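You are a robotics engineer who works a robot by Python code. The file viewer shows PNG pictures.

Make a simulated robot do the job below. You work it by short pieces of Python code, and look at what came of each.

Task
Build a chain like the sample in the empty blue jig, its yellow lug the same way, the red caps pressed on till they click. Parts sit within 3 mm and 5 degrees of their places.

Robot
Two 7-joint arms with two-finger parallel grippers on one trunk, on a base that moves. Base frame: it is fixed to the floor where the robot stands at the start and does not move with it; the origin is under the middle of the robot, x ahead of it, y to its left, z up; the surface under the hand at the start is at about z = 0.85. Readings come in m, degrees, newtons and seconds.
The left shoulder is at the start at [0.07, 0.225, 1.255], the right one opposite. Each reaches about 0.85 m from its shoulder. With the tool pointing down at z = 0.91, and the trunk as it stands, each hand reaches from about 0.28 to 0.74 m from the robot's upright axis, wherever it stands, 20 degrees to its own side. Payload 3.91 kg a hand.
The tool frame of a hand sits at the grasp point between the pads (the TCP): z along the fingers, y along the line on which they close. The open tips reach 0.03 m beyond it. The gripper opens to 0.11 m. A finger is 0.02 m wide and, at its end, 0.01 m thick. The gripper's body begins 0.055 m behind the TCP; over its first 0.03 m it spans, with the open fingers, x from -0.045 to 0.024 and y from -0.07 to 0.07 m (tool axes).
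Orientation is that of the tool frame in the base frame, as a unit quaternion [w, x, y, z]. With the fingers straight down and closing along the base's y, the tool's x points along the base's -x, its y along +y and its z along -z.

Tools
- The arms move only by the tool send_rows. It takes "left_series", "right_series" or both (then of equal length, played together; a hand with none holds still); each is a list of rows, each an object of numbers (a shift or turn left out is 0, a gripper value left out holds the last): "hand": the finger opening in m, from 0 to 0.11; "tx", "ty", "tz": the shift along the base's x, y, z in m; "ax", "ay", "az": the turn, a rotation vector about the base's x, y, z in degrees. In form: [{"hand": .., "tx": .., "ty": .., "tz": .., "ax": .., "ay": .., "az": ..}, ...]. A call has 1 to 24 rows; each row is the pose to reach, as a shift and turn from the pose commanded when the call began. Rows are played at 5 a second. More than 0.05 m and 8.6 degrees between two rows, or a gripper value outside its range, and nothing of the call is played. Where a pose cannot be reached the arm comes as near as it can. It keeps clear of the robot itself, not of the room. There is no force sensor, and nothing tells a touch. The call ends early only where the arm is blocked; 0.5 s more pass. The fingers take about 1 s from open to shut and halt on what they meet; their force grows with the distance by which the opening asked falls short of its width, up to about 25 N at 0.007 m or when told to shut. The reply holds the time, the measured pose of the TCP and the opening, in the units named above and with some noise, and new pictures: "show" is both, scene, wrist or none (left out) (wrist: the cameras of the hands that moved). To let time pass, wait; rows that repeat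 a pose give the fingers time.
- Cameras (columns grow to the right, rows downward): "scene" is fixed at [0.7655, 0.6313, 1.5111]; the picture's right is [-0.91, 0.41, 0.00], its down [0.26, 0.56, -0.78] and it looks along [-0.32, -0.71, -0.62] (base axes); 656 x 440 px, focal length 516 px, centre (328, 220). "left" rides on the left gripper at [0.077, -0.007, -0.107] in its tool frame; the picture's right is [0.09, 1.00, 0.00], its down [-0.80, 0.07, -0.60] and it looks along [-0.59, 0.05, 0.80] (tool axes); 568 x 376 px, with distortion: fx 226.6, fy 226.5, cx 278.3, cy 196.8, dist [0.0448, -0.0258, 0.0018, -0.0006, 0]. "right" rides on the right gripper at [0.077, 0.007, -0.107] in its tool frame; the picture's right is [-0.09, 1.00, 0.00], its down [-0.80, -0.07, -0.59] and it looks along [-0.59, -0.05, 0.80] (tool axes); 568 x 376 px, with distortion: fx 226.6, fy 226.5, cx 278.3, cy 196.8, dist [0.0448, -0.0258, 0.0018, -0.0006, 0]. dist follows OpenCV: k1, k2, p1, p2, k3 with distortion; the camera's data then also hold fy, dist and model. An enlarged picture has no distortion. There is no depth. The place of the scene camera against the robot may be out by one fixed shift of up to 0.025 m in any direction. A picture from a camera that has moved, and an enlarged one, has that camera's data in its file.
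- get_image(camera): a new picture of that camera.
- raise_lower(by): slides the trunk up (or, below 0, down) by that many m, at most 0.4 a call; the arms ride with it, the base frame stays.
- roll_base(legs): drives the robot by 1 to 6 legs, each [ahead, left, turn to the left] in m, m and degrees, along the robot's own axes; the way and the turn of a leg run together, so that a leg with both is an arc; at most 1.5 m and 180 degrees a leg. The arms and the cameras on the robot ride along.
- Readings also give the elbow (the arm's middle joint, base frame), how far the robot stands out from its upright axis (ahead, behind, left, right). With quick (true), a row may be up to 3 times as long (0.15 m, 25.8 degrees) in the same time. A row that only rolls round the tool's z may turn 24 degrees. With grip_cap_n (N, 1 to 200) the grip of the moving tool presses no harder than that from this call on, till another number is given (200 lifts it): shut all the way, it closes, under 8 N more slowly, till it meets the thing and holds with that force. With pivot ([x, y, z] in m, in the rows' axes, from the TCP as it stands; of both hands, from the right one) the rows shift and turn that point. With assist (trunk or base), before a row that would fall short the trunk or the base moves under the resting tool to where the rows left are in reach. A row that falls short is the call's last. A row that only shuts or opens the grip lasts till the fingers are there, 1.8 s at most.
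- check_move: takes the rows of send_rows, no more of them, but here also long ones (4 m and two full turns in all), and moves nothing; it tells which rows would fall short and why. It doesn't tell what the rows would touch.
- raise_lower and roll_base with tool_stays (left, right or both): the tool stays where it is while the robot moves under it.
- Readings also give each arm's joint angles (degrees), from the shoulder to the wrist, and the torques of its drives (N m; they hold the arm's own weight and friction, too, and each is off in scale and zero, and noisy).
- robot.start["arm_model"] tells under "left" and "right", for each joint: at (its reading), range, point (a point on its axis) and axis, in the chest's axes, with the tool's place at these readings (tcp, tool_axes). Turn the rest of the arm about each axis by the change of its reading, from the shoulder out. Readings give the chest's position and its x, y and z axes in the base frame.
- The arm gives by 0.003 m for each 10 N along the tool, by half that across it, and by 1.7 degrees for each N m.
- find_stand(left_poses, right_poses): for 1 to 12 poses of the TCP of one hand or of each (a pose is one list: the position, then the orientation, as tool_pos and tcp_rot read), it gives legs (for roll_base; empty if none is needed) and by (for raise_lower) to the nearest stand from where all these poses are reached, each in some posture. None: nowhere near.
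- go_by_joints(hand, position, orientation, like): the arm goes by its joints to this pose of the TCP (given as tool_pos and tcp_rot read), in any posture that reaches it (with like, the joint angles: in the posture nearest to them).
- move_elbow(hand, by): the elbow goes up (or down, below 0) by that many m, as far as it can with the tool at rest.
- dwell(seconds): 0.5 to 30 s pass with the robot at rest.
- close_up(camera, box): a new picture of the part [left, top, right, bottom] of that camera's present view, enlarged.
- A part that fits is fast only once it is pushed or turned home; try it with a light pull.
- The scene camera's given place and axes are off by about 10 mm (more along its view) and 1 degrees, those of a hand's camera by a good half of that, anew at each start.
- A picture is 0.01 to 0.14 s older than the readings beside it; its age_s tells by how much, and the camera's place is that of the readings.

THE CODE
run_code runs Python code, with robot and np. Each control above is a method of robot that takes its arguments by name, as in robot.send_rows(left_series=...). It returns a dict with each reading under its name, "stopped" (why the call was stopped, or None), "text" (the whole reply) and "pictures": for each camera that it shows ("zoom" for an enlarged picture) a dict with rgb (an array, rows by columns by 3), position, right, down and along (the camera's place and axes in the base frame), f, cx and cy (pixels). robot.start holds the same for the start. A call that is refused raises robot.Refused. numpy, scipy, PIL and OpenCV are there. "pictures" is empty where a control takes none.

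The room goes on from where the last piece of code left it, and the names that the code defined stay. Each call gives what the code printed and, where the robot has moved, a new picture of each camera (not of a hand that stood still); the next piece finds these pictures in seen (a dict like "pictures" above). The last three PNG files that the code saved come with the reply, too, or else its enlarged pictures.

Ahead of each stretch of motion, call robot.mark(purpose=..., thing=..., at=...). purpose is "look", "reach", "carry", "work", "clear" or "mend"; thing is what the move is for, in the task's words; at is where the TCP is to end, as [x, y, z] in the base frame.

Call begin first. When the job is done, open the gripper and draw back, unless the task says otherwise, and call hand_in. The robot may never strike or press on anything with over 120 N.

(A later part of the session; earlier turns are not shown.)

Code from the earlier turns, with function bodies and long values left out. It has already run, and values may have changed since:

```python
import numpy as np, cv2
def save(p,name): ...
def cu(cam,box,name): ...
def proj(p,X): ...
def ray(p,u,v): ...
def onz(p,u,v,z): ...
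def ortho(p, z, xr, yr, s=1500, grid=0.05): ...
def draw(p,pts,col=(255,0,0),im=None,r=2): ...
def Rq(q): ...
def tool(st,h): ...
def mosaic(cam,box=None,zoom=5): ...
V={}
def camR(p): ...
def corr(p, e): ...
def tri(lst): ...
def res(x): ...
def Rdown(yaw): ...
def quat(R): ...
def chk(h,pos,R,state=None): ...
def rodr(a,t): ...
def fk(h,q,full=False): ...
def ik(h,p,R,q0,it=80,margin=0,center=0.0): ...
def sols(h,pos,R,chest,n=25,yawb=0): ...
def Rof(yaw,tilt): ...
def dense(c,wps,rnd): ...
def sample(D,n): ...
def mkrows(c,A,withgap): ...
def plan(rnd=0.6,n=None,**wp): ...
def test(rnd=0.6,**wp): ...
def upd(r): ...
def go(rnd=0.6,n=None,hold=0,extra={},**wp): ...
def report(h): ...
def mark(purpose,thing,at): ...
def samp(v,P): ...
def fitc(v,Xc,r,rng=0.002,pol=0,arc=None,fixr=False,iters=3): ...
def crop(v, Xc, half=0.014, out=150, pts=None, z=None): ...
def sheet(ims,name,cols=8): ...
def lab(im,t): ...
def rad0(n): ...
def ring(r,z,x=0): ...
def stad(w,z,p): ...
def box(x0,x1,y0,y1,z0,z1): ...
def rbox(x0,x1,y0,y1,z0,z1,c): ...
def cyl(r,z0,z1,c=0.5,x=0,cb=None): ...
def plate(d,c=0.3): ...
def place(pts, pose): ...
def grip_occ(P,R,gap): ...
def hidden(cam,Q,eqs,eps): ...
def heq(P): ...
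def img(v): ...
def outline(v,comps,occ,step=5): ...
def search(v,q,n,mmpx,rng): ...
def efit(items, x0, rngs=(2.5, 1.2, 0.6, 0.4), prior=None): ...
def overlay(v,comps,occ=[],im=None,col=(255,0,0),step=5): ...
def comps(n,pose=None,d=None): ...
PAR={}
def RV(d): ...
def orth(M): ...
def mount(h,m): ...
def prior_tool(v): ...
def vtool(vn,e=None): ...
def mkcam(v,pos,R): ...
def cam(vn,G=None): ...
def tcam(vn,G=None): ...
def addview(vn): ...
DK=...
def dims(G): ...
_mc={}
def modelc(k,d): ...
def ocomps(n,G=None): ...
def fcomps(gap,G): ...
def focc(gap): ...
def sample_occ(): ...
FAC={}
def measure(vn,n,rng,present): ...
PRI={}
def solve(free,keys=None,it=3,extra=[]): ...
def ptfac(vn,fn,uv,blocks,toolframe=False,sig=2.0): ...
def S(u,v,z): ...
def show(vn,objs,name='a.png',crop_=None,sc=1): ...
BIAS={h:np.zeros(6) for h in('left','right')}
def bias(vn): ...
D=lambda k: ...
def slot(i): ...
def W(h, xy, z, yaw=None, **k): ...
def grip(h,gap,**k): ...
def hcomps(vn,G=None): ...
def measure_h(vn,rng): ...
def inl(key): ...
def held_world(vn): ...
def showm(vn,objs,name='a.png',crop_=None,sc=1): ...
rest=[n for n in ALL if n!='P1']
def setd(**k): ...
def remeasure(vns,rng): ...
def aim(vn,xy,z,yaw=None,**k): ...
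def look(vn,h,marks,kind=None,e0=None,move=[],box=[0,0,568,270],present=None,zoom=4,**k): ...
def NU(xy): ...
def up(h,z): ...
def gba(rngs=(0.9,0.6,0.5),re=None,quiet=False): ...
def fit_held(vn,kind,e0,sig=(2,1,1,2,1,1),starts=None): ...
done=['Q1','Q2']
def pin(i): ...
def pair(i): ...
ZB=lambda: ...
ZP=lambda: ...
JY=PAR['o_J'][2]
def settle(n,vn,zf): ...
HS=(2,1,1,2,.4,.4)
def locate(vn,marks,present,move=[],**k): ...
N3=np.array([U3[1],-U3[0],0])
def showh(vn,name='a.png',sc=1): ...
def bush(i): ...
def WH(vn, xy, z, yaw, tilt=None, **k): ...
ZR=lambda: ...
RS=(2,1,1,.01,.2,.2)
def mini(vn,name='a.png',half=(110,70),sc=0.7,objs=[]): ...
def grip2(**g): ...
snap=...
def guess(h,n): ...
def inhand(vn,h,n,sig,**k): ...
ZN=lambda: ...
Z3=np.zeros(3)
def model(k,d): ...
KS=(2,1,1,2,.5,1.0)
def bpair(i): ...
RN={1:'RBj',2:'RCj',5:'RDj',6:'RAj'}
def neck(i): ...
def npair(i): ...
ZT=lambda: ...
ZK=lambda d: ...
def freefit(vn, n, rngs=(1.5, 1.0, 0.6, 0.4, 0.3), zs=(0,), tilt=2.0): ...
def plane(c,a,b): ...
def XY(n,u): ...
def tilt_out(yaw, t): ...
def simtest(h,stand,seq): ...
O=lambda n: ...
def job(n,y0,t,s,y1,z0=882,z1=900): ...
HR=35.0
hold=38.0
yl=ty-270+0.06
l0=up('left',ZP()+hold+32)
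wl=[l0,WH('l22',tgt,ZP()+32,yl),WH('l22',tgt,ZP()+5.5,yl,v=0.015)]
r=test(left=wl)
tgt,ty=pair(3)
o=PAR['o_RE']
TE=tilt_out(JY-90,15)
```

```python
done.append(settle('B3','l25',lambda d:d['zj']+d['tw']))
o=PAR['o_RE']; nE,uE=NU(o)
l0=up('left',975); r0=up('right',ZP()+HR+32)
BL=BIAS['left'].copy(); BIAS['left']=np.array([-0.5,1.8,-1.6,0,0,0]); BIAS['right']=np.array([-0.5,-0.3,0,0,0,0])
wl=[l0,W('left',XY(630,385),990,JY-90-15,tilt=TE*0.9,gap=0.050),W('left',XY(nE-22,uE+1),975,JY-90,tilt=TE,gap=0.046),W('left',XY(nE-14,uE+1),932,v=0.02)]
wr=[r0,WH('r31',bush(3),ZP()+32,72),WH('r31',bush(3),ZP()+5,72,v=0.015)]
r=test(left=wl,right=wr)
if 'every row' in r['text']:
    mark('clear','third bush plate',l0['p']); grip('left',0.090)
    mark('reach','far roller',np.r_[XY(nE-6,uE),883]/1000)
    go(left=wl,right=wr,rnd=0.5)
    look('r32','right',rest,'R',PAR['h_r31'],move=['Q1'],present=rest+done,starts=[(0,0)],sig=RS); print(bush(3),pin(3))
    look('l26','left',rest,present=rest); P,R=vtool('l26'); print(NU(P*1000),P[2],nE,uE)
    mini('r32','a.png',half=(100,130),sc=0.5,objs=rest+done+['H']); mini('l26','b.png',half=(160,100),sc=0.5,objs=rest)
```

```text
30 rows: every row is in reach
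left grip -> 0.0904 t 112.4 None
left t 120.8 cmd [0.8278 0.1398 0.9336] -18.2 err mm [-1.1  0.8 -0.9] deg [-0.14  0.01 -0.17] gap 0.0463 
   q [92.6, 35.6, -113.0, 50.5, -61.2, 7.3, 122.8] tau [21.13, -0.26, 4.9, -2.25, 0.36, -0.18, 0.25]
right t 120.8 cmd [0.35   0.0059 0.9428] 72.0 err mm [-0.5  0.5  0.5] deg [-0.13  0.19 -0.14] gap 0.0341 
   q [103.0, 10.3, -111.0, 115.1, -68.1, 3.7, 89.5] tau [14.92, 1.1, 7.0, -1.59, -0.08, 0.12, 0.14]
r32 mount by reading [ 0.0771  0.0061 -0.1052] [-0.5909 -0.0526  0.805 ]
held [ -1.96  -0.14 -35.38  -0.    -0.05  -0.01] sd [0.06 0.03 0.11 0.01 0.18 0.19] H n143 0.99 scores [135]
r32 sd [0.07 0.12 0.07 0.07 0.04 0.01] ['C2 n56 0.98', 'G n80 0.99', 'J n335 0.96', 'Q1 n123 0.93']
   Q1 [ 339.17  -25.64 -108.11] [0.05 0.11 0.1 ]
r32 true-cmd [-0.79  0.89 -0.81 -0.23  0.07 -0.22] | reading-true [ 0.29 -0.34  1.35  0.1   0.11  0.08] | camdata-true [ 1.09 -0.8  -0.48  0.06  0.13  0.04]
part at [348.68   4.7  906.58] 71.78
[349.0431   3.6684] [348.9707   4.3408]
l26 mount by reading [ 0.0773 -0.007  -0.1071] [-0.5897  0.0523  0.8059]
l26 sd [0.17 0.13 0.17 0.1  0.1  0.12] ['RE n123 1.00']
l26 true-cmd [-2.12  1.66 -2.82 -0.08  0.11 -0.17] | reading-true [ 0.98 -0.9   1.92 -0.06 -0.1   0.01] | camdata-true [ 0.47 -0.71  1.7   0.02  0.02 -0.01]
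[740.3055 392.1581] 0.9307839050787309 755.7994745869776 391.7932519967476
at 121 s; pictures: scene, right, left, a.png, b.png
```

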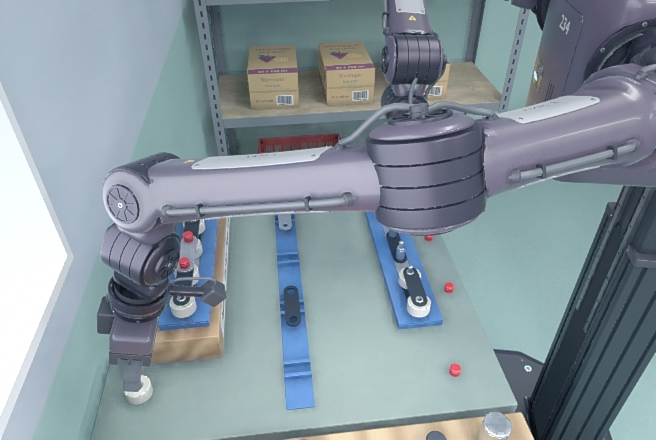

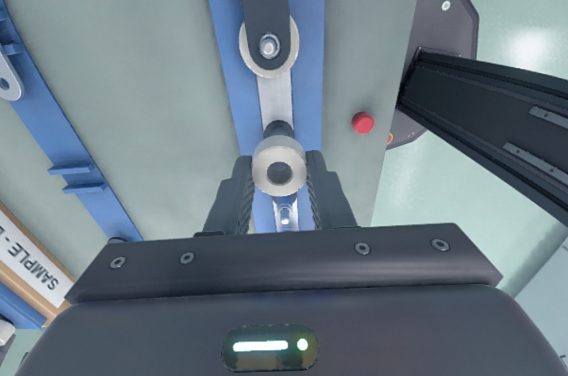

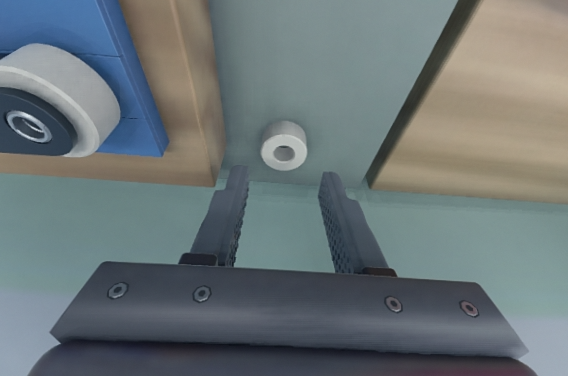

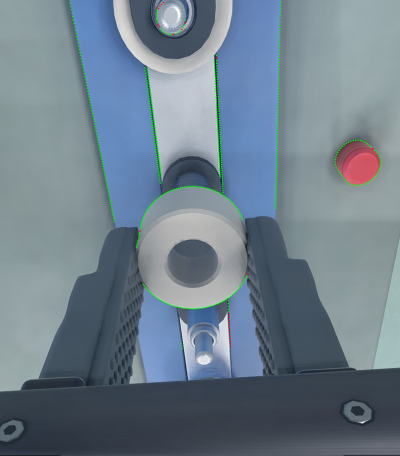

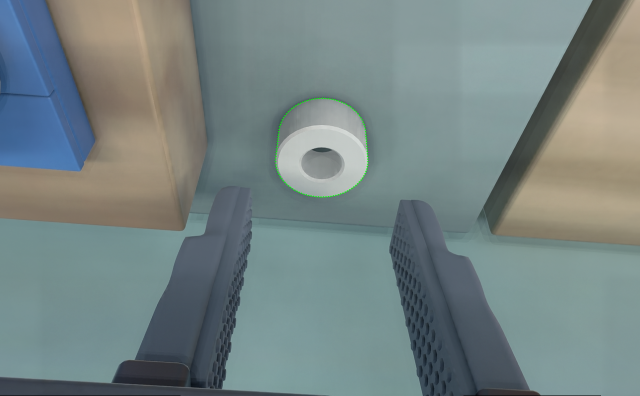

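```python
PAR['o_Q1']=np.array([339.02,-26.4,-108.2])
b=locate('r32',rest+['Q1','B3j','K1j','RCj'],rest+done); BIAS['right']=b; print(held_world('r32')[0])
t3=bush(3); BIAS['left'][:3]=[-1.8,1.6,-2.4]
wl=W('left',XY(nE-6.2,uE+0.5),D('zt')+36.6,v=0.012)
mark('reach','far roller',wl['p'])
go(left=[wl],right=[aim('r32',t3,886.5,v=0.008)])
look('r33','right',rest+['Q1','B3j','K1j','RCj'],'R',PAR['h_r31'],present=rest+done,starts=[(0,0)],sig=RS); print(bush(3))
mini('r33','a.png',half=(60,50),sc=0.6)
```

```text
r32 sd [0.03 0.05 0.05 0.04 0.03 0.01] ['C2 n56 0.98', 'G n81 0.99', 'J n335 0.96', 'Q1 n124 0.98', 'B3j n107 0.35', 'K1j n208 0.94', 'RCj n120 0.99']
r32 true-cmd [-0.8   0.76 -0.76 -0.17  0.06 -0.23] | reading-true [ 0.3  -0.21  1.29  0.04  0.12  0.09] | camdata-true [ 1.1  -0.66 -0.53  0.    0.14  0.04]
[348.6854   4.5994 906.6323]
aim: shift [  0.36  -0.93 -20.13] turn 0 part tilt [0.02 0.18]
left t 123.2 cmd [0.8364 0.1371 0.8861] -18.2 err mm [-2.4  1.6  1.1] deg [-0.14  0.01 -0.17] gap 0.0463 
   q [86.1, 30.9, -113.4, 41.3, -56.5, 9.1, 120.5] tau [21.82, 0.47, 4.09, -2.59, 0.27, -0.2, 0.27]
right t 123.2 cmd [0.3504 0.0049 0.9226] 72.0 err mm [ 1.  -0.1 -0.6] deg [-0.13  0.19 -0.14] gap 0.0341 
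   q [100.9, 9.4, -113.7, 113.3, -65.9, 1.3, 88.4] tau [14.61, 0.65, 6.62, -1.46, 0.0, 0.23, 0.1]
r33 mount by reading [ 0.0773  0.0072 -0.1058] [-0.5915 -0.0528  0.8045]
held [ -1.96  -0.14 -35.37  -0.    -0.05  -0.01] sd [0.06 0.03 0.11 0.01 0.18 0.19] H n143 0.99 scores [133]
r33 sd [0.04 0.04 0.07 0.04 0.04 0.02] ['C2 n61 1.00', 'J n325 0.95', 'Q1 n132 0.98', 'B3j n69 0.57', 'K1j n236 1.00', 'RCj n135 0.93']
r33 true-cmd [-0.2   0.45 -1.25 -0.2   0.2  -0.32] | reading-true [ 1.24 -0.57  0.61  0.07 -0.02  0.18] | camdata-true [ 1.01 -0.86 -0.55  0.06 -0.05  0.16]
part at [349.54   3.33 886.03] 71.68
[349.0431   3.6684]
at 123 s; pictures: scene, right, left, a.png
```

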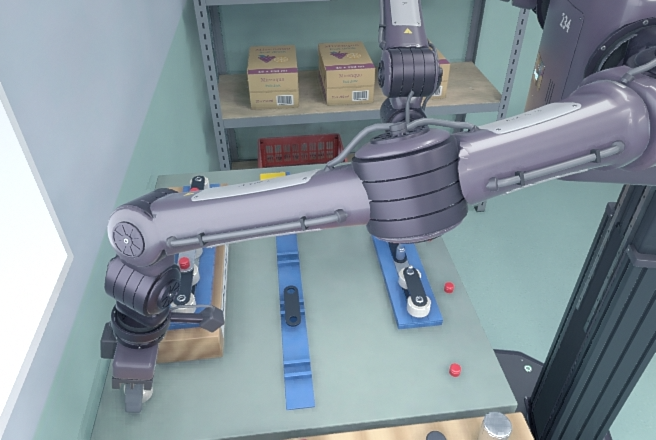

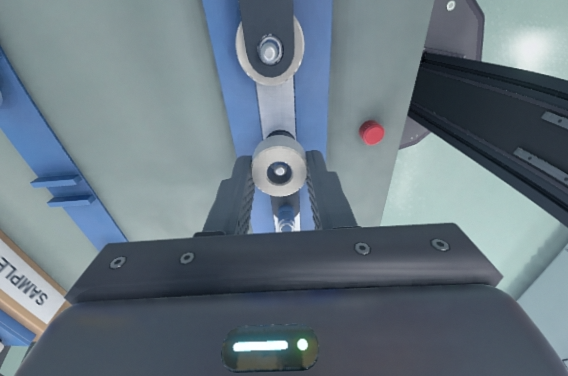

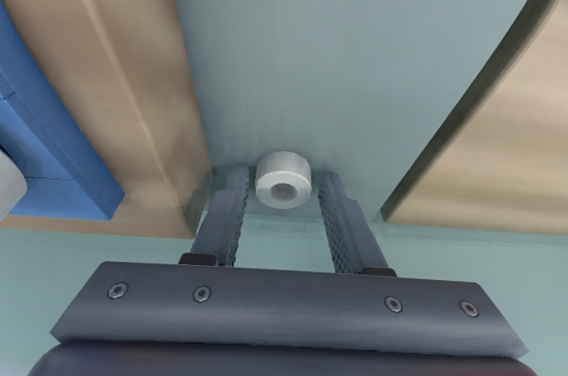

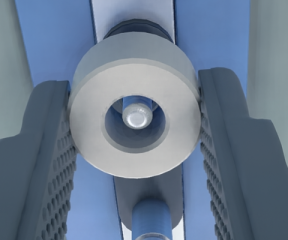

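```python
locate('r32',rest+['Q1','K1j','RCj'],rest+done,move=['B3j']); print(bush(3))
look('l27','left',rest,present=rest); P,R=vtool('l27'); print(NU(P*1000),P[2]*1000-D('zt'))
wl=W('left',XY(nE-6.2,uE),D('zt')+36.6)
mark('carry','roller',aim('r33',bush(3),ZR())['p'])
go(right=[aim('r33',bush(3),ZR()+0.1,v=0.008)],**(dict(left=[wl]) if P[2]*1000-D('zt')>37.8 else {}))
grip('left',0.030)
look('r34','right',rest+['Q1','K1j','RCj'],'R',PAR['h_r31'],present=rest+done,starts=[(0,0)],sig=RS); print(bush(3),ZR())
inhand('l28','left','RE',RS); showm('l28',['H'],'b.png',None,0.3)
mini('r34','a.png',half=(60,50),sc=0.6)
```

```text
r32 sd [0.03 0.05 0.05 0.04 0.03 0.01] ['C2 n56 0.98', 'G n81 0.99', 'J n337 0.96', 'Q1 n125 0.98', 'K1j n208 0.94', 'RCj n120 0.99', 'B3j n105 0.76']
   B3j [ 358.79   34.22 -108.12] [0.05 0.07 0.08]
r32 true-cmd [-0.82  0.75 -0.73 -0.16  0.05 -0.22] | reading-true [ 0.32 -0.2   1.27  0.02  0.13  0.08] | camdata-true [ 1.12 -0.65 -0.55 -0.01  0.15  0.03]
[348.9803   4.2406]
l27 mount by reading [ 0.0774 -0.0068 -0.1058] [-0.5896  0.0535  0.8059]
l27 sd [0.11 0.06 0.11 0.1  0.1  0.12] ['RE n149 0.99']
l27 true-cmd [-2.44  2.34 -1.34 -0.1   0.1  -0.1 ] | reading-true [ 0.04 -0.77  2.43 -0.04 -0.09 -0.06] | camdata-true [-0.13 -0.32  0.91  0.02  0.04  0.03]
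[748.7616 392.8002] 37.664580440323675
aim: shift [ -0.56   0.91 -20.8 ] turn 0 part tilt [0.15 0.21]
aim: shift [ -0.56   0.91 -20.7 ] turn 0 part tilt [0.15 0.21]
right t 124.2 cmd [0.3498 0.0058 0.9019] 72.0 err mm [ 1.  -0.3 -0.5] deg [-0.07  0.09 -0.07] gap 0.0341 
   q [98.4, 8.4, -115.7, 111.7, -64.5, -1.2, 87.5] tau [14.54, 0.39, 6.56, -1.06, 0.14, 0.2, 0.09]
left grip -> 0.0351 t 125.7 None
r34 mount by reading [ 0.0775  0.0079 -0.1066] [-0.5923 -0.0493  0.8043]
held [ -1.92  -0.13 -35.42  -0.    -0.06   0.02] sd [0.06 0.03 0.11 0.01 0.18 0.19] H n143 0.99 scores [133]
r34 sd [0.03 0.03 0.06 0.05 0.04 0.02] ['C2 n68 1.00', 'J n329 0.95', 'Q1 n159 0.94', 'K1j n272 0.99', 'RCj n157 0.99']
r34 true-cmd [-0.69  0.4  -0.98 -0.15  0.09 -0.25] | reading-true [ 1.7  -0.83  0.75 -0.08  0.03  0.01] | camdata-true [ 0.4  -0.81  0.35 -0.01  0.12  0.14]
part at [348.57   4.27 865.54] 71.75
[348.9803   4.2406] 865.2271521709605
l28 mount by reading [ 0.0775 -0.0069 -0.1053] [-0.5911  0.0534  0.8047]
guess [ -2.91   0.   -38.21   0.     0.12  14.77]
held [ -3.01   0.16 -37.63   0.     0.13  14.7 ] sd [0.08 0.03 0.11 0.01 0.17 0.16] H n209 1.00 scores [220, 204, 203, 203, 203, 203, 203, 203]
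at 126 s; pictures: scene, right, left, b.png, a.png
```

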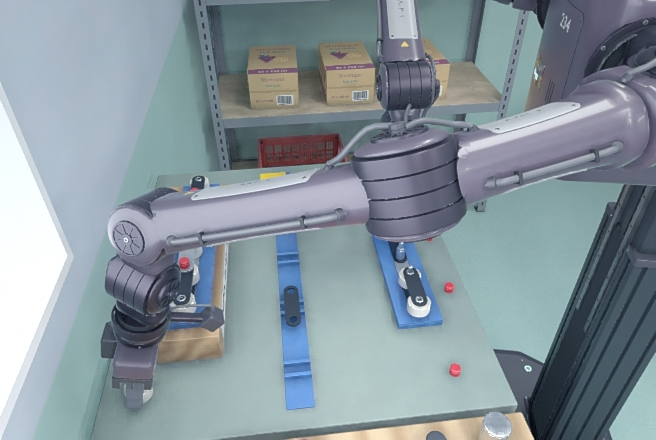

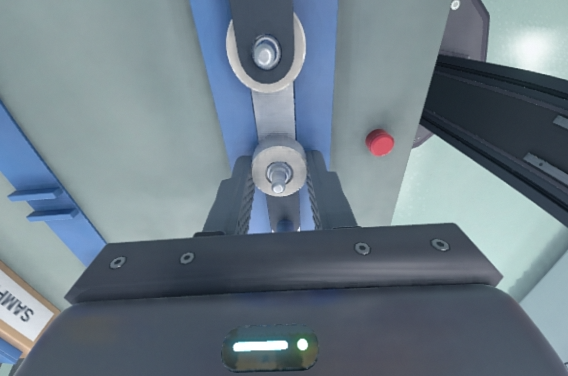

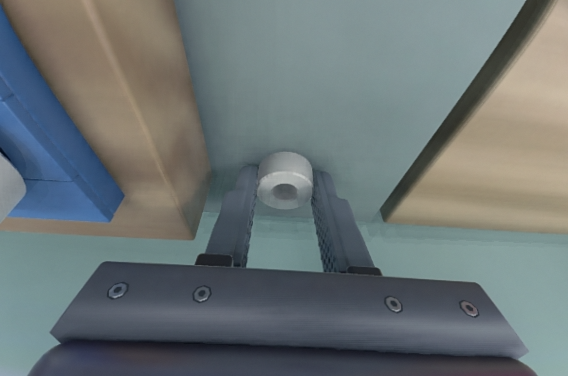

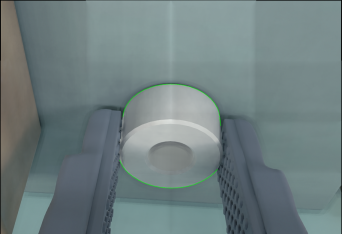

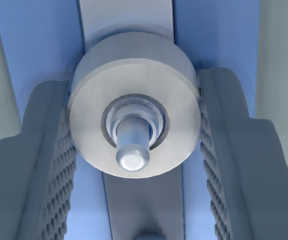

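```python
done.append(settle('RF','r34',lambda d:d['zj']+d['tw']+d['t'])); RN[3]='RFj'; rest.remove('RE')
o=PAR['o_L']; yl=JY-180; T4=tilt_out(yl,14.8)
r0=up('right',965); l0=W('left',XY(nE-20,uE+1),995)
BIAS['left']=np.array([-0.6,1.7,-1.2,0,0,0]); BIAS['right']=np.array([-1.0,-0.5,-0.5,0,0,0])
wl=[l0,W('left',XY(620,385),995,JY-112,tilt=tilt_out(JY-112,15)),W('left',XY(470,285),985,JY-146,tilt=tilt_out(JY-146,15)),WH('l28',bush(4),ZP()+32,yl,T4),WH('l28',bush(4),ZP()+5,yl,T4,v=0.015)]
wr=[r0,W('right',o[:2],955,o[2]+90,gap=0.102),W('right',o[:2],925,v=0.02)]
r=test(left=wl,right=wr)
if 'every row' in r['text']:
    mark('clear','roller',r0['p']); grip('right',0.050)
    mark('carry','last roller',WH('l28',bush(4),ZR(),yl,T4)['p'])
    go(left=wl,right=wr,rnd=0.5)
    look('l29','left',rest+['Q2','K3j','RDj'],'R',PAR['h_l28'],move=['B3j'],present=rest+done,starts=[(0,0)],sig=RS); print(bush(4),pin(4))
    mini('l29','a.png',half=(100,150),sc=0.5,objs=rest+done+['H'])
```

```text
18 rows: every row is in reach
right grip -> 0.05 t 126.5 None
left t 131.2 cmd [0.3711 0.0689 0.9456] -108.2 err mm [-1.3  0.7  0.2] deg [ 0.36 -0.33  0.34] gap 0.0351 
   q [99.4, 40.4, -111.8, 134.0, -59.6, -9.6, 103.5] tau [12.27, -0.13, 5.46, 0.32, 0.48, -0.11, 0.21]
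right t 131.2 cmd [ 0.4751 -0.2574  0.9255] 162.0 err mm [ 1.2  1.2 -1.2] deg [0.  0.  0.1] gap 0.1019 
   q [102.2, 18.0, -126.5, 70.6, -62.2, 21.3, -49.6] tau [19.74, -0.71, 5.87, -3.75, 0.12, 0.14, 0.14]
l29 mount by reading [ 0.0773 -0.0078 -0.1058] [-0.5944  0.0515  0.8025]
held [ -3.01   0.17 -37.72   0.     0.12  14.69] sd [0.09 0.03 0.13 0.01 0.18 0.17] H n136 0.96 scores [125]
l29 sd [0.03 0.02 0.04 0.02 0.02 0.01] ['C1 n33 0.67', 'C2 n46 0.96', 'C3 n42 1.00', 'G n121 0.87', 'J n520 0.99', 'Q2 n114 0.63', 'K3j n244 0.99', 'RDj n133 0.42', 'B3j n111 0.56']
   B3j [ 358.79   34.17 -108.11] [0.13 0.1  0.27]
l29 true-cmd [-1.99  2.18 -1.39  0.29 -0.18  0.3 ] | reading-true [ 0.65 -1.5   1.58  0.07 -0.15  0.04] | camdata-true [-0.27 -1.56  0.69 -0.12 -0.07  0.01]
part at [367.36  64.84 906.95] -107.88
[368.5917  64.1564] [368.8388  63.2688]
at 131 s; pictures: scene, right, left, a.png
```

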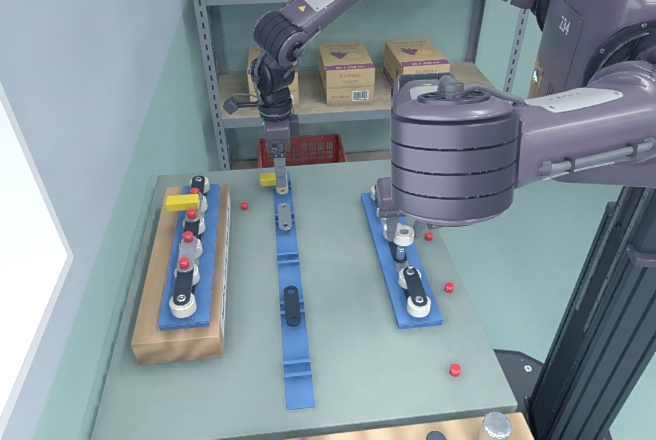

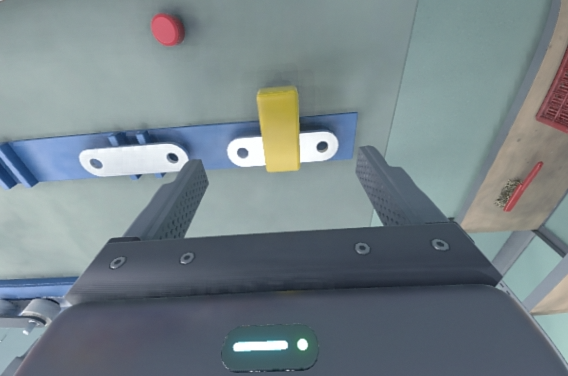

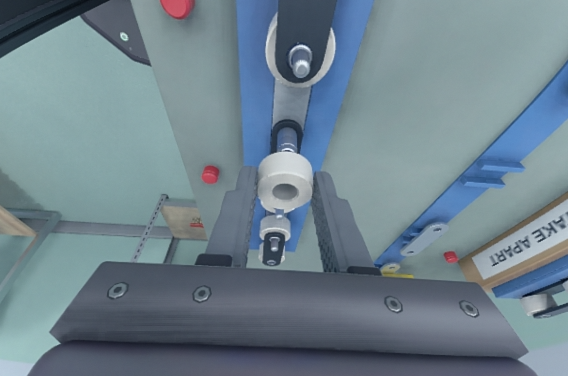

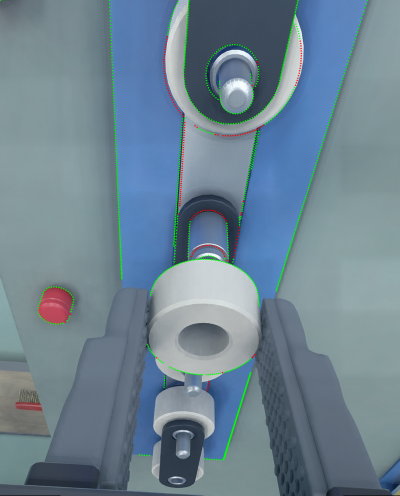

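```python
t4=(bush(4)+pin(4))/2
go(left=[aim('l29',t4,895,v=0.008),aim('l29',t4,887,v=0.008)],rnd=0.3)
look('l30','left',rest+['K3j'],'R',PAR['h_l28'],move=['B3j','Q2','RDj'],present=rest+done,starts=[(0,0)],sig=RS); print(bush(4),pin(4))
mini('l30','a.png',half=(60,60),sc=0.8,objs=rest+done+['H'])
```

```text
aim: shift [  1.35  -1.12 -11.95] turn 0 part tilt [-0.25 -0.15]
aim: shift [  1.35  -1.12 -19.95] turn 0 part tilt [-0.25 -0.15]
left t 132.5 cmd [0.3725 0.0678 0.9257] -108.2 err mm [-2.1  1.  -0.6] deg [ 0.36 -0.33  0.34] gap 0.0351 
   q [97.2, 39.7, -114.6, 132.1, -56.9, -12.4, 100.8] tau [13.29, -0.02, 5.63, 0.77, 0.35, 0.09, 0.2]
l30 mount by reading [ 0.0771 -0.0069 -0.1059] [-0.5937  0.0525  0.8028]
held [ -3.01   0.17 -37.73   0.     0.12  14.69] sd [0.09 0.03 0.13 0.01 0.18 0.17] H n140 0.98 scores [129]
l30 sd [0.03 0.03 0.03 0.02 0.02 0.01] ['C2 n49 0.98', 'C3 n64 0.98', 'G n87 0.87', 'J n470 0.99', 'K3j n305 0.99', 'B3j n79 0.54', 'Q2 n112 0.98', 'RDj n139 0.70']
   B3j [ 359.4    38.81 -109.5 ] [0.05 0.07 0.09]
   Q2 [ 378.08   93.51 -107.85] [0.04 0.06 0.07]
   RDj [388.41 125.54 -18.23] [0.04 0.05 0.49]
l30 true-cmd [-1.8   3.12 -2.42  0.22 -0.18  0.29] | reading-true [-0.3  -2.12  1.85  0.14 -0.15  0.05] | camdata-true [-0.29 -2.56  1.01 -0.02 -0.09  0.08]
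part at [368.91  64.61 885.97] -107.88
[369.9316  68.5458] [368.4057  63.4784]
at 132 s; pictures: scene, left, a.png
```

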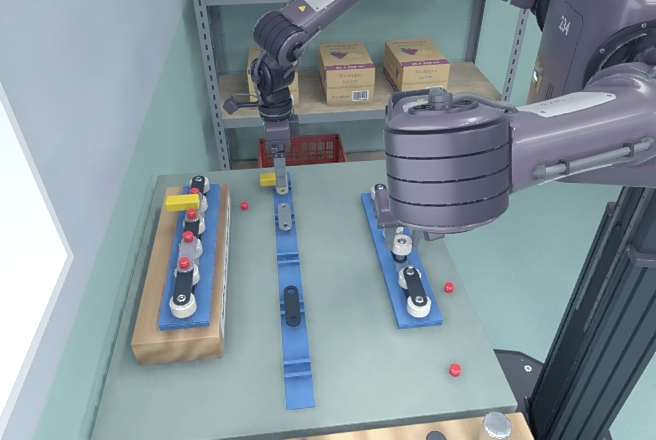

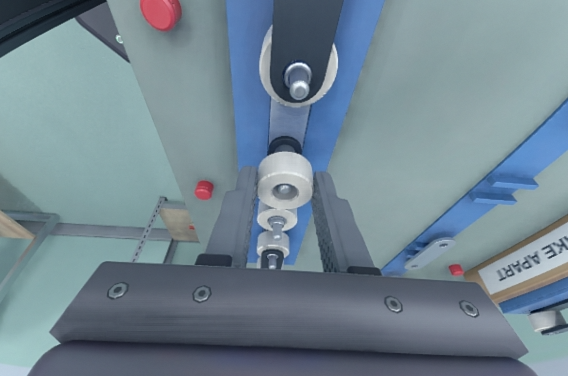

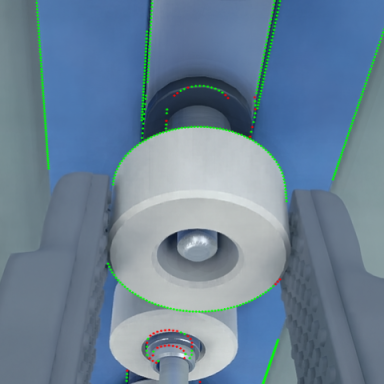

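```python
PAR['o_B3j']=np.array([358.82,33.9,-108.15]); PAR['o_RDj']=np.array([387.33,123.87,0]); PAR['o_Q2']=np.array([378.2,93.4,-107.7])
locate('l30',rest,rest+done); print(held_world('l30')[0])
def pintop(vn,i,z=None):
    v=cam(vn); c,r,q,Q=fitc(v,np.r_[pin(i),z or ZP()]/1000,0.0023,0.0008)
    print('pin',i,'top',(c[:2]*1000).round(2),'r',round(r*1000,2),'q',round(q,2),'model',pin(i).round(2)); return c[:2]*1000,lab(crop(v,c,0.007,200,Q),'pin%d'%i)
a,i1=pintop('l30',4); b,i2=pintop('l30',5)
c=cam('l30'); cc,rr,q,Q=fitc(c,np.r_[held_world('l30')[0][:2],held_world('l30')[0][2]+D('hR')]/1000,0.009,0.0008); print('bore',cc*1000,rr,q)
sheet([i1,i2,crop(c,cc,0.014,200,Q)],'a.png')
```

```text
l30 sd [0.04 0.03 0.04 0.02 0.02 0.01] ['C2 n49 0.98', 'C3 n64 1.00', 'G n86 0.86', 'J n498 0.99']
l30 true-cmd [-1.88  3.14 -2.47  0.21 -0.21  0.31] | reading-true [-0.22 -2.14  1.91  0.14 -0.12  0.03] | camdata-true [-0.21 -2.58  1.06 -0.01 -0.06  0.06]
[368.8564  64.6225 885.9154]
pin 4 top [368.53  63.43] r 2.42 q 0.53 model [368.61  63.35]
pin 5 top [387.69 123.03] r 2.66 q 0.6 model [387.79 123.45]
bore [368.727   64.4159 904.7682] 0.00896466288922083 0.8333333333333334
at 132 s; pictures: a.png
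```

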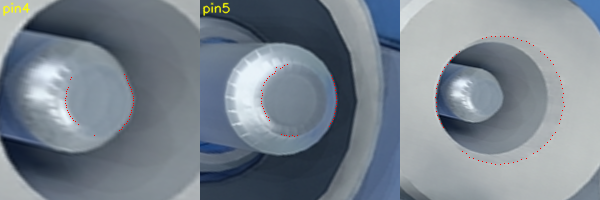

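```python
t4=np.array([368.6,63.75])
go(left=[aim('l30',t4,884.5,v=0.002),aim('l30',t4,ZR()+0.1,v=0.008)],rnd=0.3)
look('l31','left',rest,'R',PAR['h_l28'],present=rest+done,starts=[(0,0)],sig=RS); print(ZR())
mini('l31','a.png',half=(60,60),sc=0.6)
```

```text
aim: shift [-0.26 -0.87 -1.42] turn 0 part tilt [-0.29 -0.08]
aim: shift [ -0.26  -0.87 -20.59] turn 0 part tilt [-0.29 -0.08]
left t 133.9 cmd [0.3722 0.0669 0.9051] -108.2 err mm [-1.4  1.  -0.8] deg [ 0.36 -0.33  0.34] gap 0.0351 
   q [94.3, 39.2, -116.1, 130.0, -54.9, -15.0, 98.2] tau [12.44, -0.31, 5.27, 0.92, 0.5, -0.12, 0.19]
l31 mount by reading [ 0.0788 -0.0071 -0.1078] [-0.5954  0.05    0.8019]
held [ -3.05   0.16 -37.62   0.     0.13  14.68] sd [0.09 0.03 0.13 0.01 0.18 0.17] H n134 0.91 scores [117]
l31 sd [0.03 0.03 0.03 0.02 0.02 0.01] ['C2 n51 0.96', 'C3 n89 1.00', 'G n54 0.83', 'J n446 0.98']
l31 true-cmd [-1.06  3.48 -1.47  0.23 -0.2   0.29] | reading-true [-0.38 -2.5   0.69  0.13 -0.13  0.05] | camdata-true [-0.23 -0.9   1.52 -0.12 -0.06 -0.12]
part at [369.42  64.16 866.43] -107.88
865.2271521709605
at 134 s; pictures: scene, left, a.png
```

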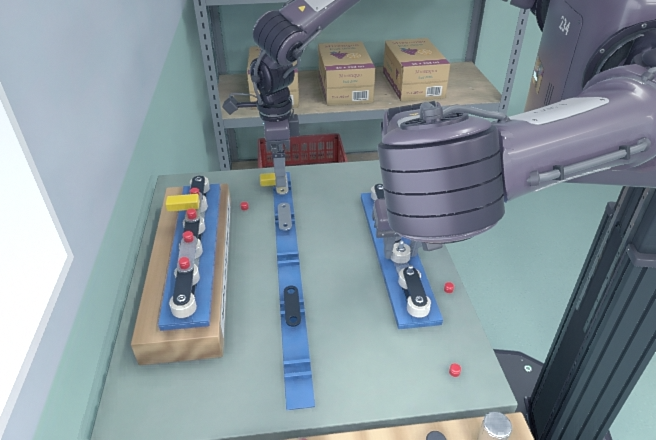

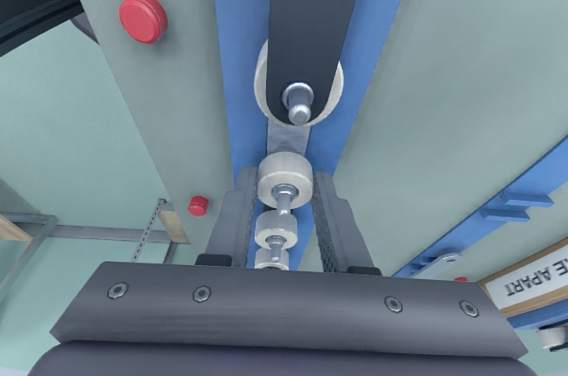

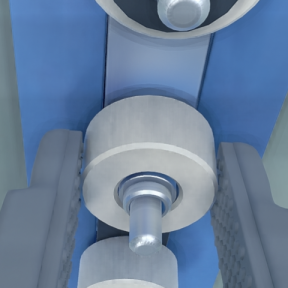

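```python
done.append(settle('RE','l31',lambda d:d['zj']+d['tw']+d['t'])); RN[4]='REj'
look('r35','right',[n for n in rest if n!='L'],move=['L'],present=rest)
_model4=model
def model(k,d):
    m=_model4(k,d)
    if k=='L': m[1]=(rbox(-d['lw'],d['lw'],-d['l1'],-d['l0'],d['t']-0.5,d['t']+d['lh'],1.1),1)
    return m
DK['L']=DK['L']+['lw','l0','l1','lh']; _mc.clear(); setd(lw=11.8,l0=-10.5,l1=48,lh=17)
for k in('lw','l0','l1','lh'): PRI['d_'+k]=(PAR['d_'+k].copy(),[4.])
ks=[(v,'L') for v in('r35','r6','r0','s0','r1')]
for rng in(4,4,3,2,1.2,0.7,0.5):
    for a,b in ks: measure(a,b,rng,['L'])
    solve(['d_lw','d_l0','d_l1','d_lh'],ks,3)
print([round(D(k),2) for k in('lw','l0','l1','lh')],[inl(k) for k in ks])
locate('r35',[n for n in rest if n!='L'],rest,move=['L'])
mini('r35','a.png',half=(90,100),sc=0.6,objs=rest)
```

```text
r35 mount by reading [ 0.0774  0.0073 -0.1064] [-0.593  -0.0541  0.8034]
r35 sd [0.13 0.07 0.12 0.05 0.08 0.03] ['C1 n82 1.00', 'G n217 0.97', 'L n206 0.95']
   L [ 474.08 -257.84   71.94] [0.09 0.07 0.07]
r35 true-cmd [ 2.65  0.18 -1.38  0.12  0.13  0.07] | reading-true [-1.03  0.85  0.38 -0.12 -0.13  0.03] | camdata-true [-0.82  0.75 -0.07  0.04 -0.07  0.01]
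[np.float64(12.53), np.float64(-9.61), np.float64(45.5), np.float64(17.65)] ['L n394 0.79', 'L n364 0.94', 'L n208 0.64', 'L n126 0.67', 'L n242 0.81']
r35 sd [0.13 0.07 0.12 0.05 0.08 0.03] ['C1 n82 1.00', 'G n217 0.97', 'L n394 0.81']
   L [ 474.2  -257.81   71.96] [0.08 0.07 0.08]
r35 true-cmd [ 2.62  0.15 -1.61  0.19  0.09  0.08] | reading-true [-1.01  0.89  0.61 -0.19 -0.09  0.02] | camdata-true [-0.8   0.79  0.16 -0.03 -0.04  0.  ]
at 134 s; pictures: a.png
```

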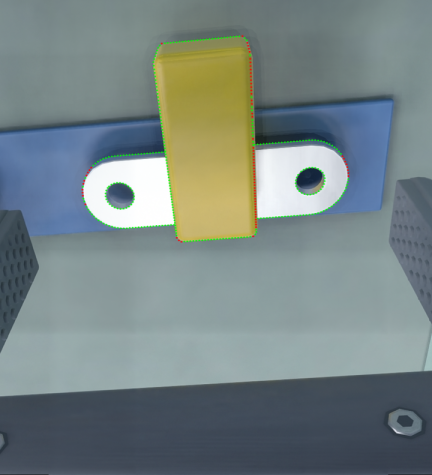

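```python
HK=29.5; HL=39.0
o=PAR['o_K2']; oL=PAR['o_L']
l0=up('left',965); BIAS['left']=np.array([-0.8,2.0,-1.4,0,0,0]); BIAS['right'][:3]=[2.0,0.2,-1.2]
wl=[l0,W('left',o[:2],955,o[2]-270,tilt=Z3,gap=0.102),W('left',o[:2],915,v=0.02)]
gl=oL[:2]+16*N3[:2]
wr=[W('right',gl,922,oL[2]+90,gap=0.040),W('right',gl,D('zs')+HL,v=0.008)]
r=test(left=wl,right=wr)
if 'every row' in r['text']:
    mark('clear','last roller',l0['p']); grip('left',0.048)
    mark('reach','black top plate and lug plate',W('left',o[:2],D('zs')+HK)['p'])
    go(left=wl,right=wr,rnd=0.5)
    look('l32','left',[n for n in rest if n!='K2'],move=['K2'],present=rest+done)
    mini('l32','a.png',half=(280,100),sc=0.4,objs=rest)
```

```text
17 rows: every row is in reach
left grip -> 0.0481 t 134.7 None
left t 139.1 cmd [0.5872 0.0828 0.9164] -198.1 err mm [ 0.7  2.1 -2.4] deg [-0.04 -0.23  0.2 ] gap 0.1072 
   q [104.8, 35.6, -124.9, 96.1, -62.6, 8.8, -17.2] tau [17.84, -1.63, 6.4, -1.3, -0.19, -0.03, 0.28]
right t 139.1 cmd [ 0.4874 -0.263   0.8993] 161.9 err mm [-0.6 -0.2 -0.2] deg [0.15 0.21 0.28] gap 0.0402 
   q [97.8, 15.4, -126.3, 63.7, -61.6, 21.2, -52.5] tau [19.96, -0.87, 5.13, -3.94, 0.08, 0.23, 0.12]
l32 mount by reading [ 0.0778 -0.0065 -0.106 ] [-0.5932  0.0511  0.8033]
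l32 sd [0.35 0.33 0.15 0.07 0.09 0.09] ['G n94 0.95', 'K2 n308 1.00']
   K2 [586.1   84.75  71.9 ] [0.34 0.28 0.11]
l32 true-cmd [ 1.31  2.44 -3.63 -0.05 -0.2   0.06] | reading-true [-0.64 -0.37  1.23  0.02 -0.03  0.14] | camdata-true [-0.2  -0.88  0.38 -0.01  0.1  -0.05]
at 139 s; pictures: scene, right, left, a.png
```

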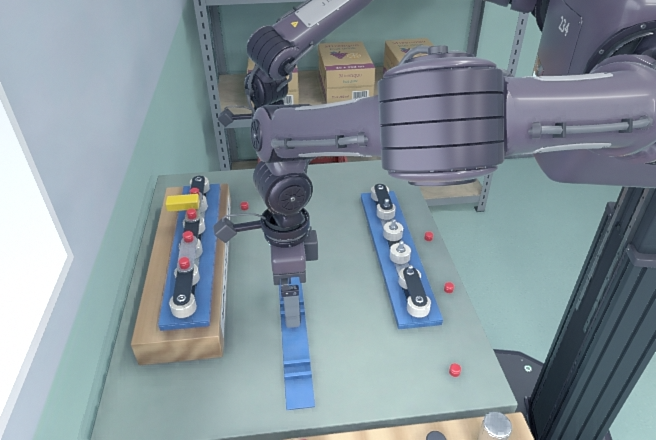

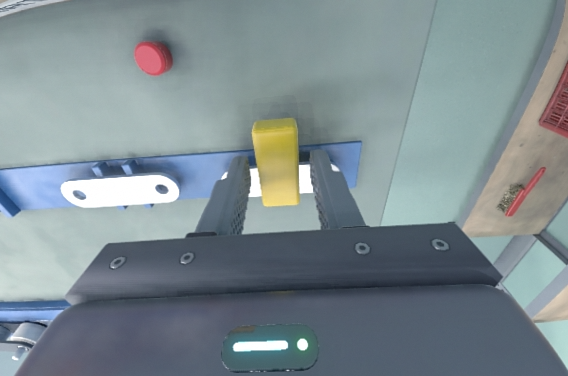

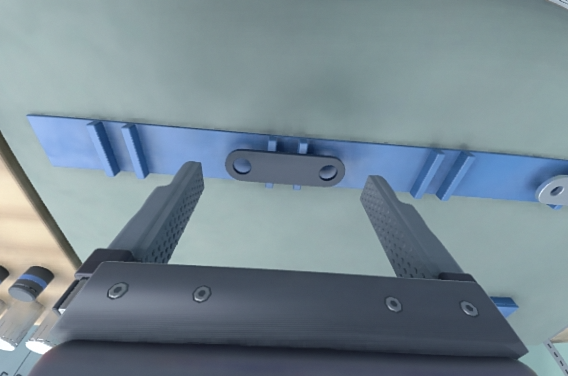

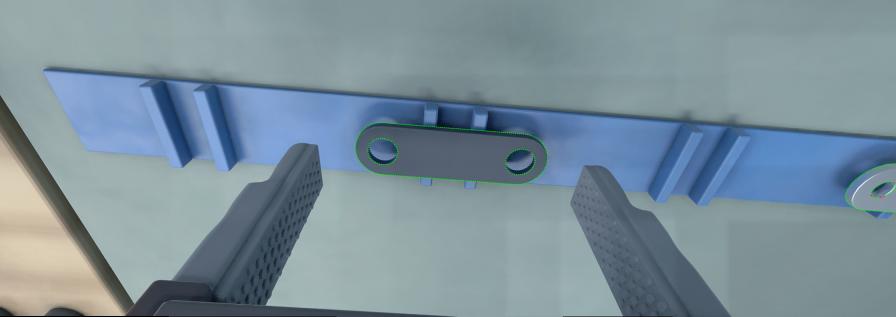

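```python
o=PAR['o_K2']; BIAS['left'][:3]=[1.0,2.4,-2.8]
w=W('left',o[:2],D('zs')+HK,o[2]-270); mark('reach','black top plate',w['p'])
go(left=[w])
look('l33','left',['K2','G'],present=rest+done); P=vtool('l33')[0]*1000; print('tips below plate',D('zs')-(P[2]-30),'tool-part',P[:2]-o[:2])
if -0.6<D('zs')-(P[2]-30)<3:
    grip2(left=0.083,right=0.019)
    inhand('l34','left','K2',KS); showm('l34',['H'],'a.png',None,0.5)
    BIAS['right'][:3]=[0.5,-0.5,-0.8]
    snap('r36','right',[180,90,390,235],5); addview('r36'); e0=guess('right','L'); print(e0.round(2)); fit_held('r36','L',e0,KS); showm('r36',['H'],'b.png',None,0.6)
```

```text
left t 140.2 cmd [0.5851 0.0824 0.8914] -198.2 err mm [-0.5  1.5 -1.9] deg [-0.11  0.02  0.1 ] gap 0.1015 
   q [101.6, 34.5, -125.4, 94.4, -60.4, 7.2, -17.5] tau [17.76, -0.57, 5.96, -1.31, -0.02, -0.07, 0.26]
l33 mount by reading [ 0.0776 -0.0077 -0.1067] [-0.5907  0.0515  0.8053]
l33 sd [0.09 0.07 0.12 0.09 0.1  0.07] ['K2 n346 0.97']
l33 true-cmd [ 0.76  1.68 -2.85 -0.12 -0.08  0.11] | reading-true [-1.26 -0.13  0.92  0.    0.1  -0.  ] | camdata-true [-0.34  0.4   0.52 -0.03  0.04 -0.08]
tips below plate 0.5503137577048847 tool-part [-0.2364 -0.7178]
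left grip -> 0.087 None
right grip -> 0.0249 None
l34 mount by reading [ 0.078  -0.0079 -0.1067] [-0.5926  0.0512  0.8039]
guess [  0.05   0.   -29.45 -90.04  -0.09  -0.11]
held [  0.48   0.05 -29.86 -89.99   0.08  -0.81] sd [0.08 0.05 0.12 0.17 0.26 0.24] H n519 0.99 scores [427, 421, 419, 418, 417, 417, 417, 416]
r36 mount by reading [ 0.0769  0.0069 -0.1061] [-0.5898 -0.0531  0.8057]
[ 14.68   0.   -39.44 -90.     0.07   0.16]
held [ 12.    -0.38 -36.88 -90.35  -1.03   1.57] sd [0.09 0.06 0.1  0.06 0.15 0.24] H n281 0.90 scores [196, 186, 172, 158, 158, 150, 150, 148]
at 142 s; pictures: scene, right, left, a.png, b.png
```

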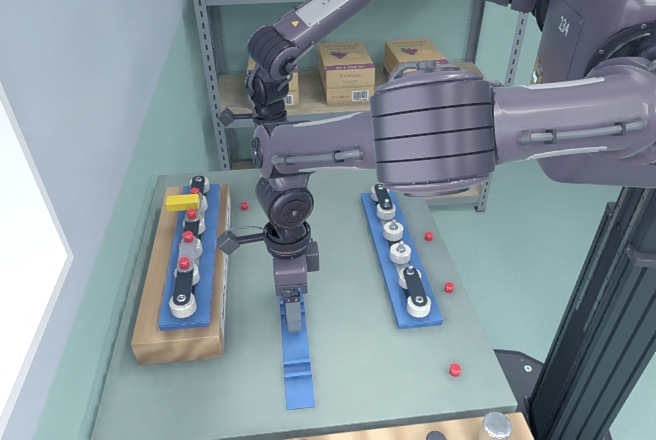

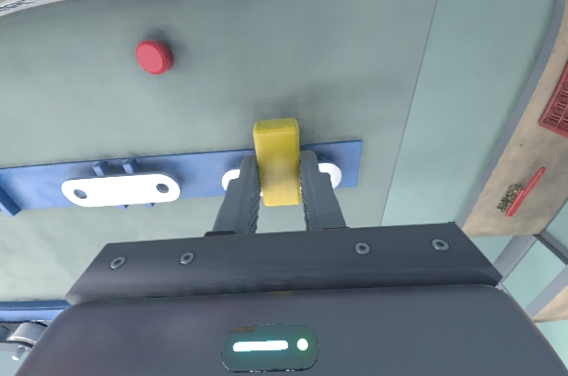

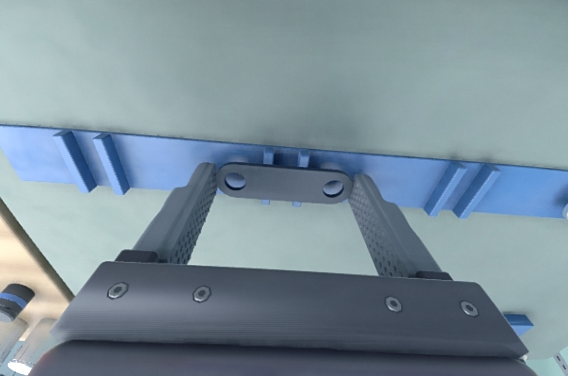

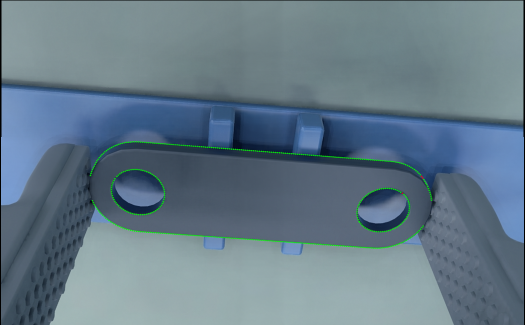

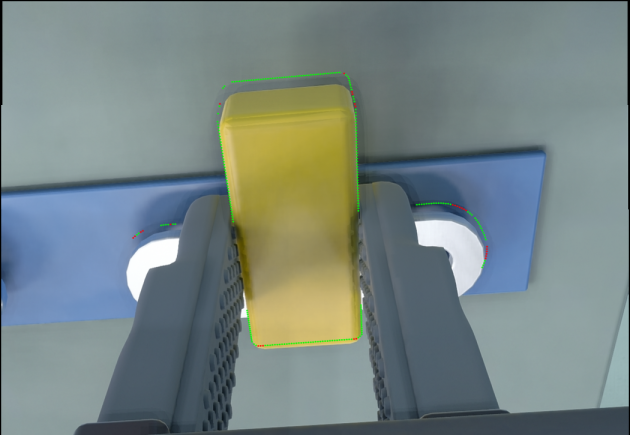

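```python
def measure_h(vn,rng):
    v=V[vn]; c=tcam(vn); cs=hcomps(vn); g=v['gap']*500
    occ=[heq(b/1000) for s in(-1,1) for b in (box(-10.2,10.2,s*(g+0.3),s*(g+10.3),-5,30),box(-11,11,s*(g+1.5),s*(g+15.2),-60,3))]+[heq(box(-45,26,-72,72,-90,-52)/1000)]
    m=[]
    for ci,I,J,f,nn,q,mm in outline(c,cs,occ,4):
        e,ok=search(c,q,nn,mm,rng)
        if ok.any(): m.append((ci,I[ok],J[ok],f[ok][:,None],nn[ok],e[ok],mm[ok]))
    def rs(G):
        c=tcam(vn,G); cs=hcomps(vn,G); return np.concatenate([((proj(c,cs[ci][0][I]*(1-f)+cs[ci][0][J]*f)-e)*nn).sum(1)*mm for ci,I,J,f,nn,e,mm in m])
    mm=np.concatenate([a[6] for a in m]); N=len(mm)
    FAC[(vn,'H')]=dict(blocks=['h_'+vn,'m_'+v['cam']]+['d_'+k for k in DK[v['hk']]],rs=rs,sig=np.hypot(0.06,0.35*mm)*np.sqrt(max(1,N/30)),scale=max(0.12,rng/4),m=m)
look('r37','right',['G','C1'],present=['G','C1'])
e0=guess('right','L'); print(e0.round(2))
LS=(1,0.5,1,0.5,.3,.4)
fit_held('r36','L',e0,LS,starts=[(x,z) for x in(-.6,0,.6) for z in(-.6,0,.6)]); showm('r36',['H'],'b.png',[170,80,860,620],1.2)
```

```text
r37 mount by reading [ 0.0769  0.0069 -0.1061] [-0.5898 -0.0531  0.8057]
r37 sd [0.09 0.05 0.15 0.05 0.08 0.03] ['G n269 0.99', 'C1 n91 1.00']
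r37 true-cmd [ 0.67  0.3  -1.13  0.11  0.18  0.22] | reading-true [-0.67  0.5   0.6  -0.08  0.05  0.06] | camdata-true [-0.49  0.68 -0.45 -0.09 -0.07 -0.02]
[ 14.57   0.   -39.12 -90.15   0.05   0.2 ]
held [ 15.3   -0.17 -39.38 -90.26  -0.15   0.67] sd [0.08 0.04 0.1  0.05 0.11 0.19] H n330 0.75 scores [182, 180, 175, 175, 174, 157, 156, 135]
at 142 s; pictures: b.png
```

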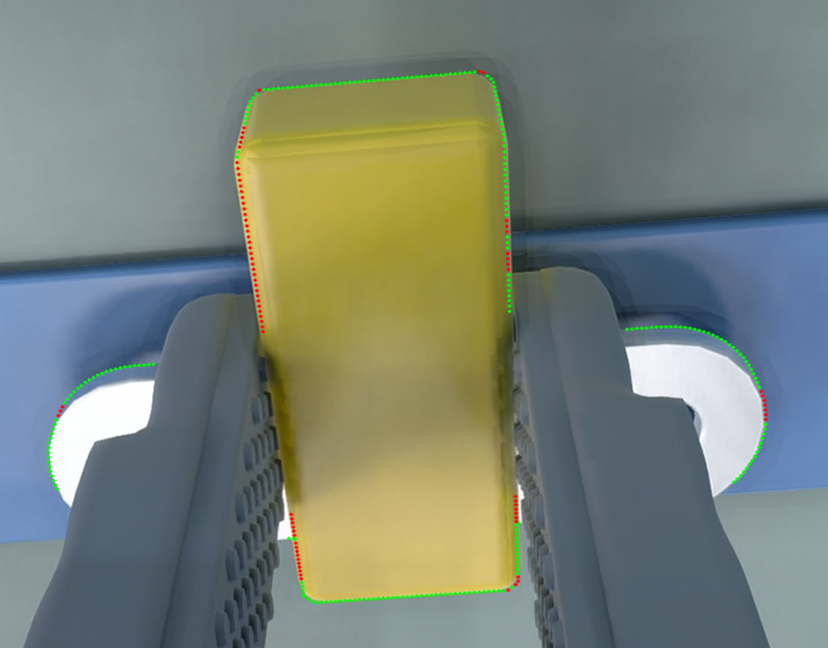

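```python
PAR['h_r36']=np.array([14.8,-0.17,-39.2,-90.1,0,0.2]); PRI['h_r36']=(PAR['h_r36'].copy(),(.3,.3,.3,.3,.2,.2))
for rng in(1.0,0.7,0.5,0.4):
    for a,b in ks: measure(a,b,rng,['L'])
    measure_h('r36',rng); solve(['d_lw','d_l0','d_l1','d_lh','h_r36'],ks+[('r36','H')],3)
print([round(D(k),2) for k in('lw','l0','l1','lh')],[inl(k) for k in ks+[('r36','H')]],PAR['h_r36'].round(2))
rest.remove('K2'); rest.remove('L')
PAR['o_REj'][:2]=[369.0,63.9]
t3,y3=npair(3); yl=y3-270-0.01
l0=up('left',ZP()+HK+32); BIAS['left']=np.array([-0.6,1.8,-1.4,0,0,0])
wl=[l0,WH('l34',t3,ZP()+32,yl),WH('l34',t3,ZP()+6,yl,v=0.015)]
r=test(left=wl)
if 'every row' in r['text']:
    mark('carry','black top plate',WH('l34',t3,886,yl)['p'])
    go(left=wl,rnd=0.5)
    look('l35','left',rest,'K',PAR['h_l34'],move=['RFj','REj','Q1','Q2'],present=rest+done,starts=[(0,0)],sig=KS); print(npair(3),pin(3),pin(4))
    mini('l35','a.png',half=(130,60),sc=0.8,objs=rest+done+['H'])
```

```text
[np.float64(12.74), np.float64(-9.66), np.float64(45.4), np.float64(17.59)] ['L n394 0.84', 'L n365 0.69', 'L n208 0.50', 'L n126 0.60', 'L n243 0.79', 'H n324 0.91'] [ 15.26  -0.19 -39.26 -90.23  -0.09   0.38]
11 rows: every row is in reach
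left t 144.2 cmd [0.3598 0.0319 0.9395] -198.6 err mm [-1.9  0.  -0.3] deg [-0.21  0.15 -0.04] gap 0.087 
   q [102.0, 17.0, -112.0, 120.3, -68.4, 0.6, 24.4] tau [13.93, 0.66, 5.75, -0.82, -0.01, 0.09, 0.19]
l35 mount by reading [ 0.0766 -0.0078 -0.1061] [-0.5914  0.0503  0.8048]
held [  0.49   0.09 -29.84 -89.94   0.16  -0.64] sd [0.09 0.05 0.13 0.18 0.27 0.26] H n416 0.99 scores [346]
l35 sd [0.08 0.08 0.06 0.03 0.04 0.02] ['C2 n45 0.98', 'J n677 0.88', 'RFj n76 1.00', 'REj n76 0.92', 'Q1 n93 0.98', 'Q2 n81 0.91']
   RFj [348.95   4.31  71.77] [0.05 0.05 0.48]
   REj [ 369.51   63.97 -107.87] [0.05 0.06 0.48]
   Q1 [ 338.97  -26.37 -108.1 ] [0.05 0.08 0.11]
   Q2 [ 378.46   93.51 -107.42] [0.05 0.09 0.11]
l35 true-cmd [-0.95  0.5  -1.16 -0.01  0.09 -0.  ] | reading-true [-0.98 -0.46  0.84 -0.19  0.06 -0.04] | camdata-true [-0.96  0.65 -0.06 -0.07  0.01 -0.03]
part at [358.34  32.43 908.53] 71.45
(array([359.0626,  33.8267]), np.float64(71.14457570270274)) [348.7741   3.6194] [369.0111  63.4117]
at 144 s; pictures: scene, left, a.png
```

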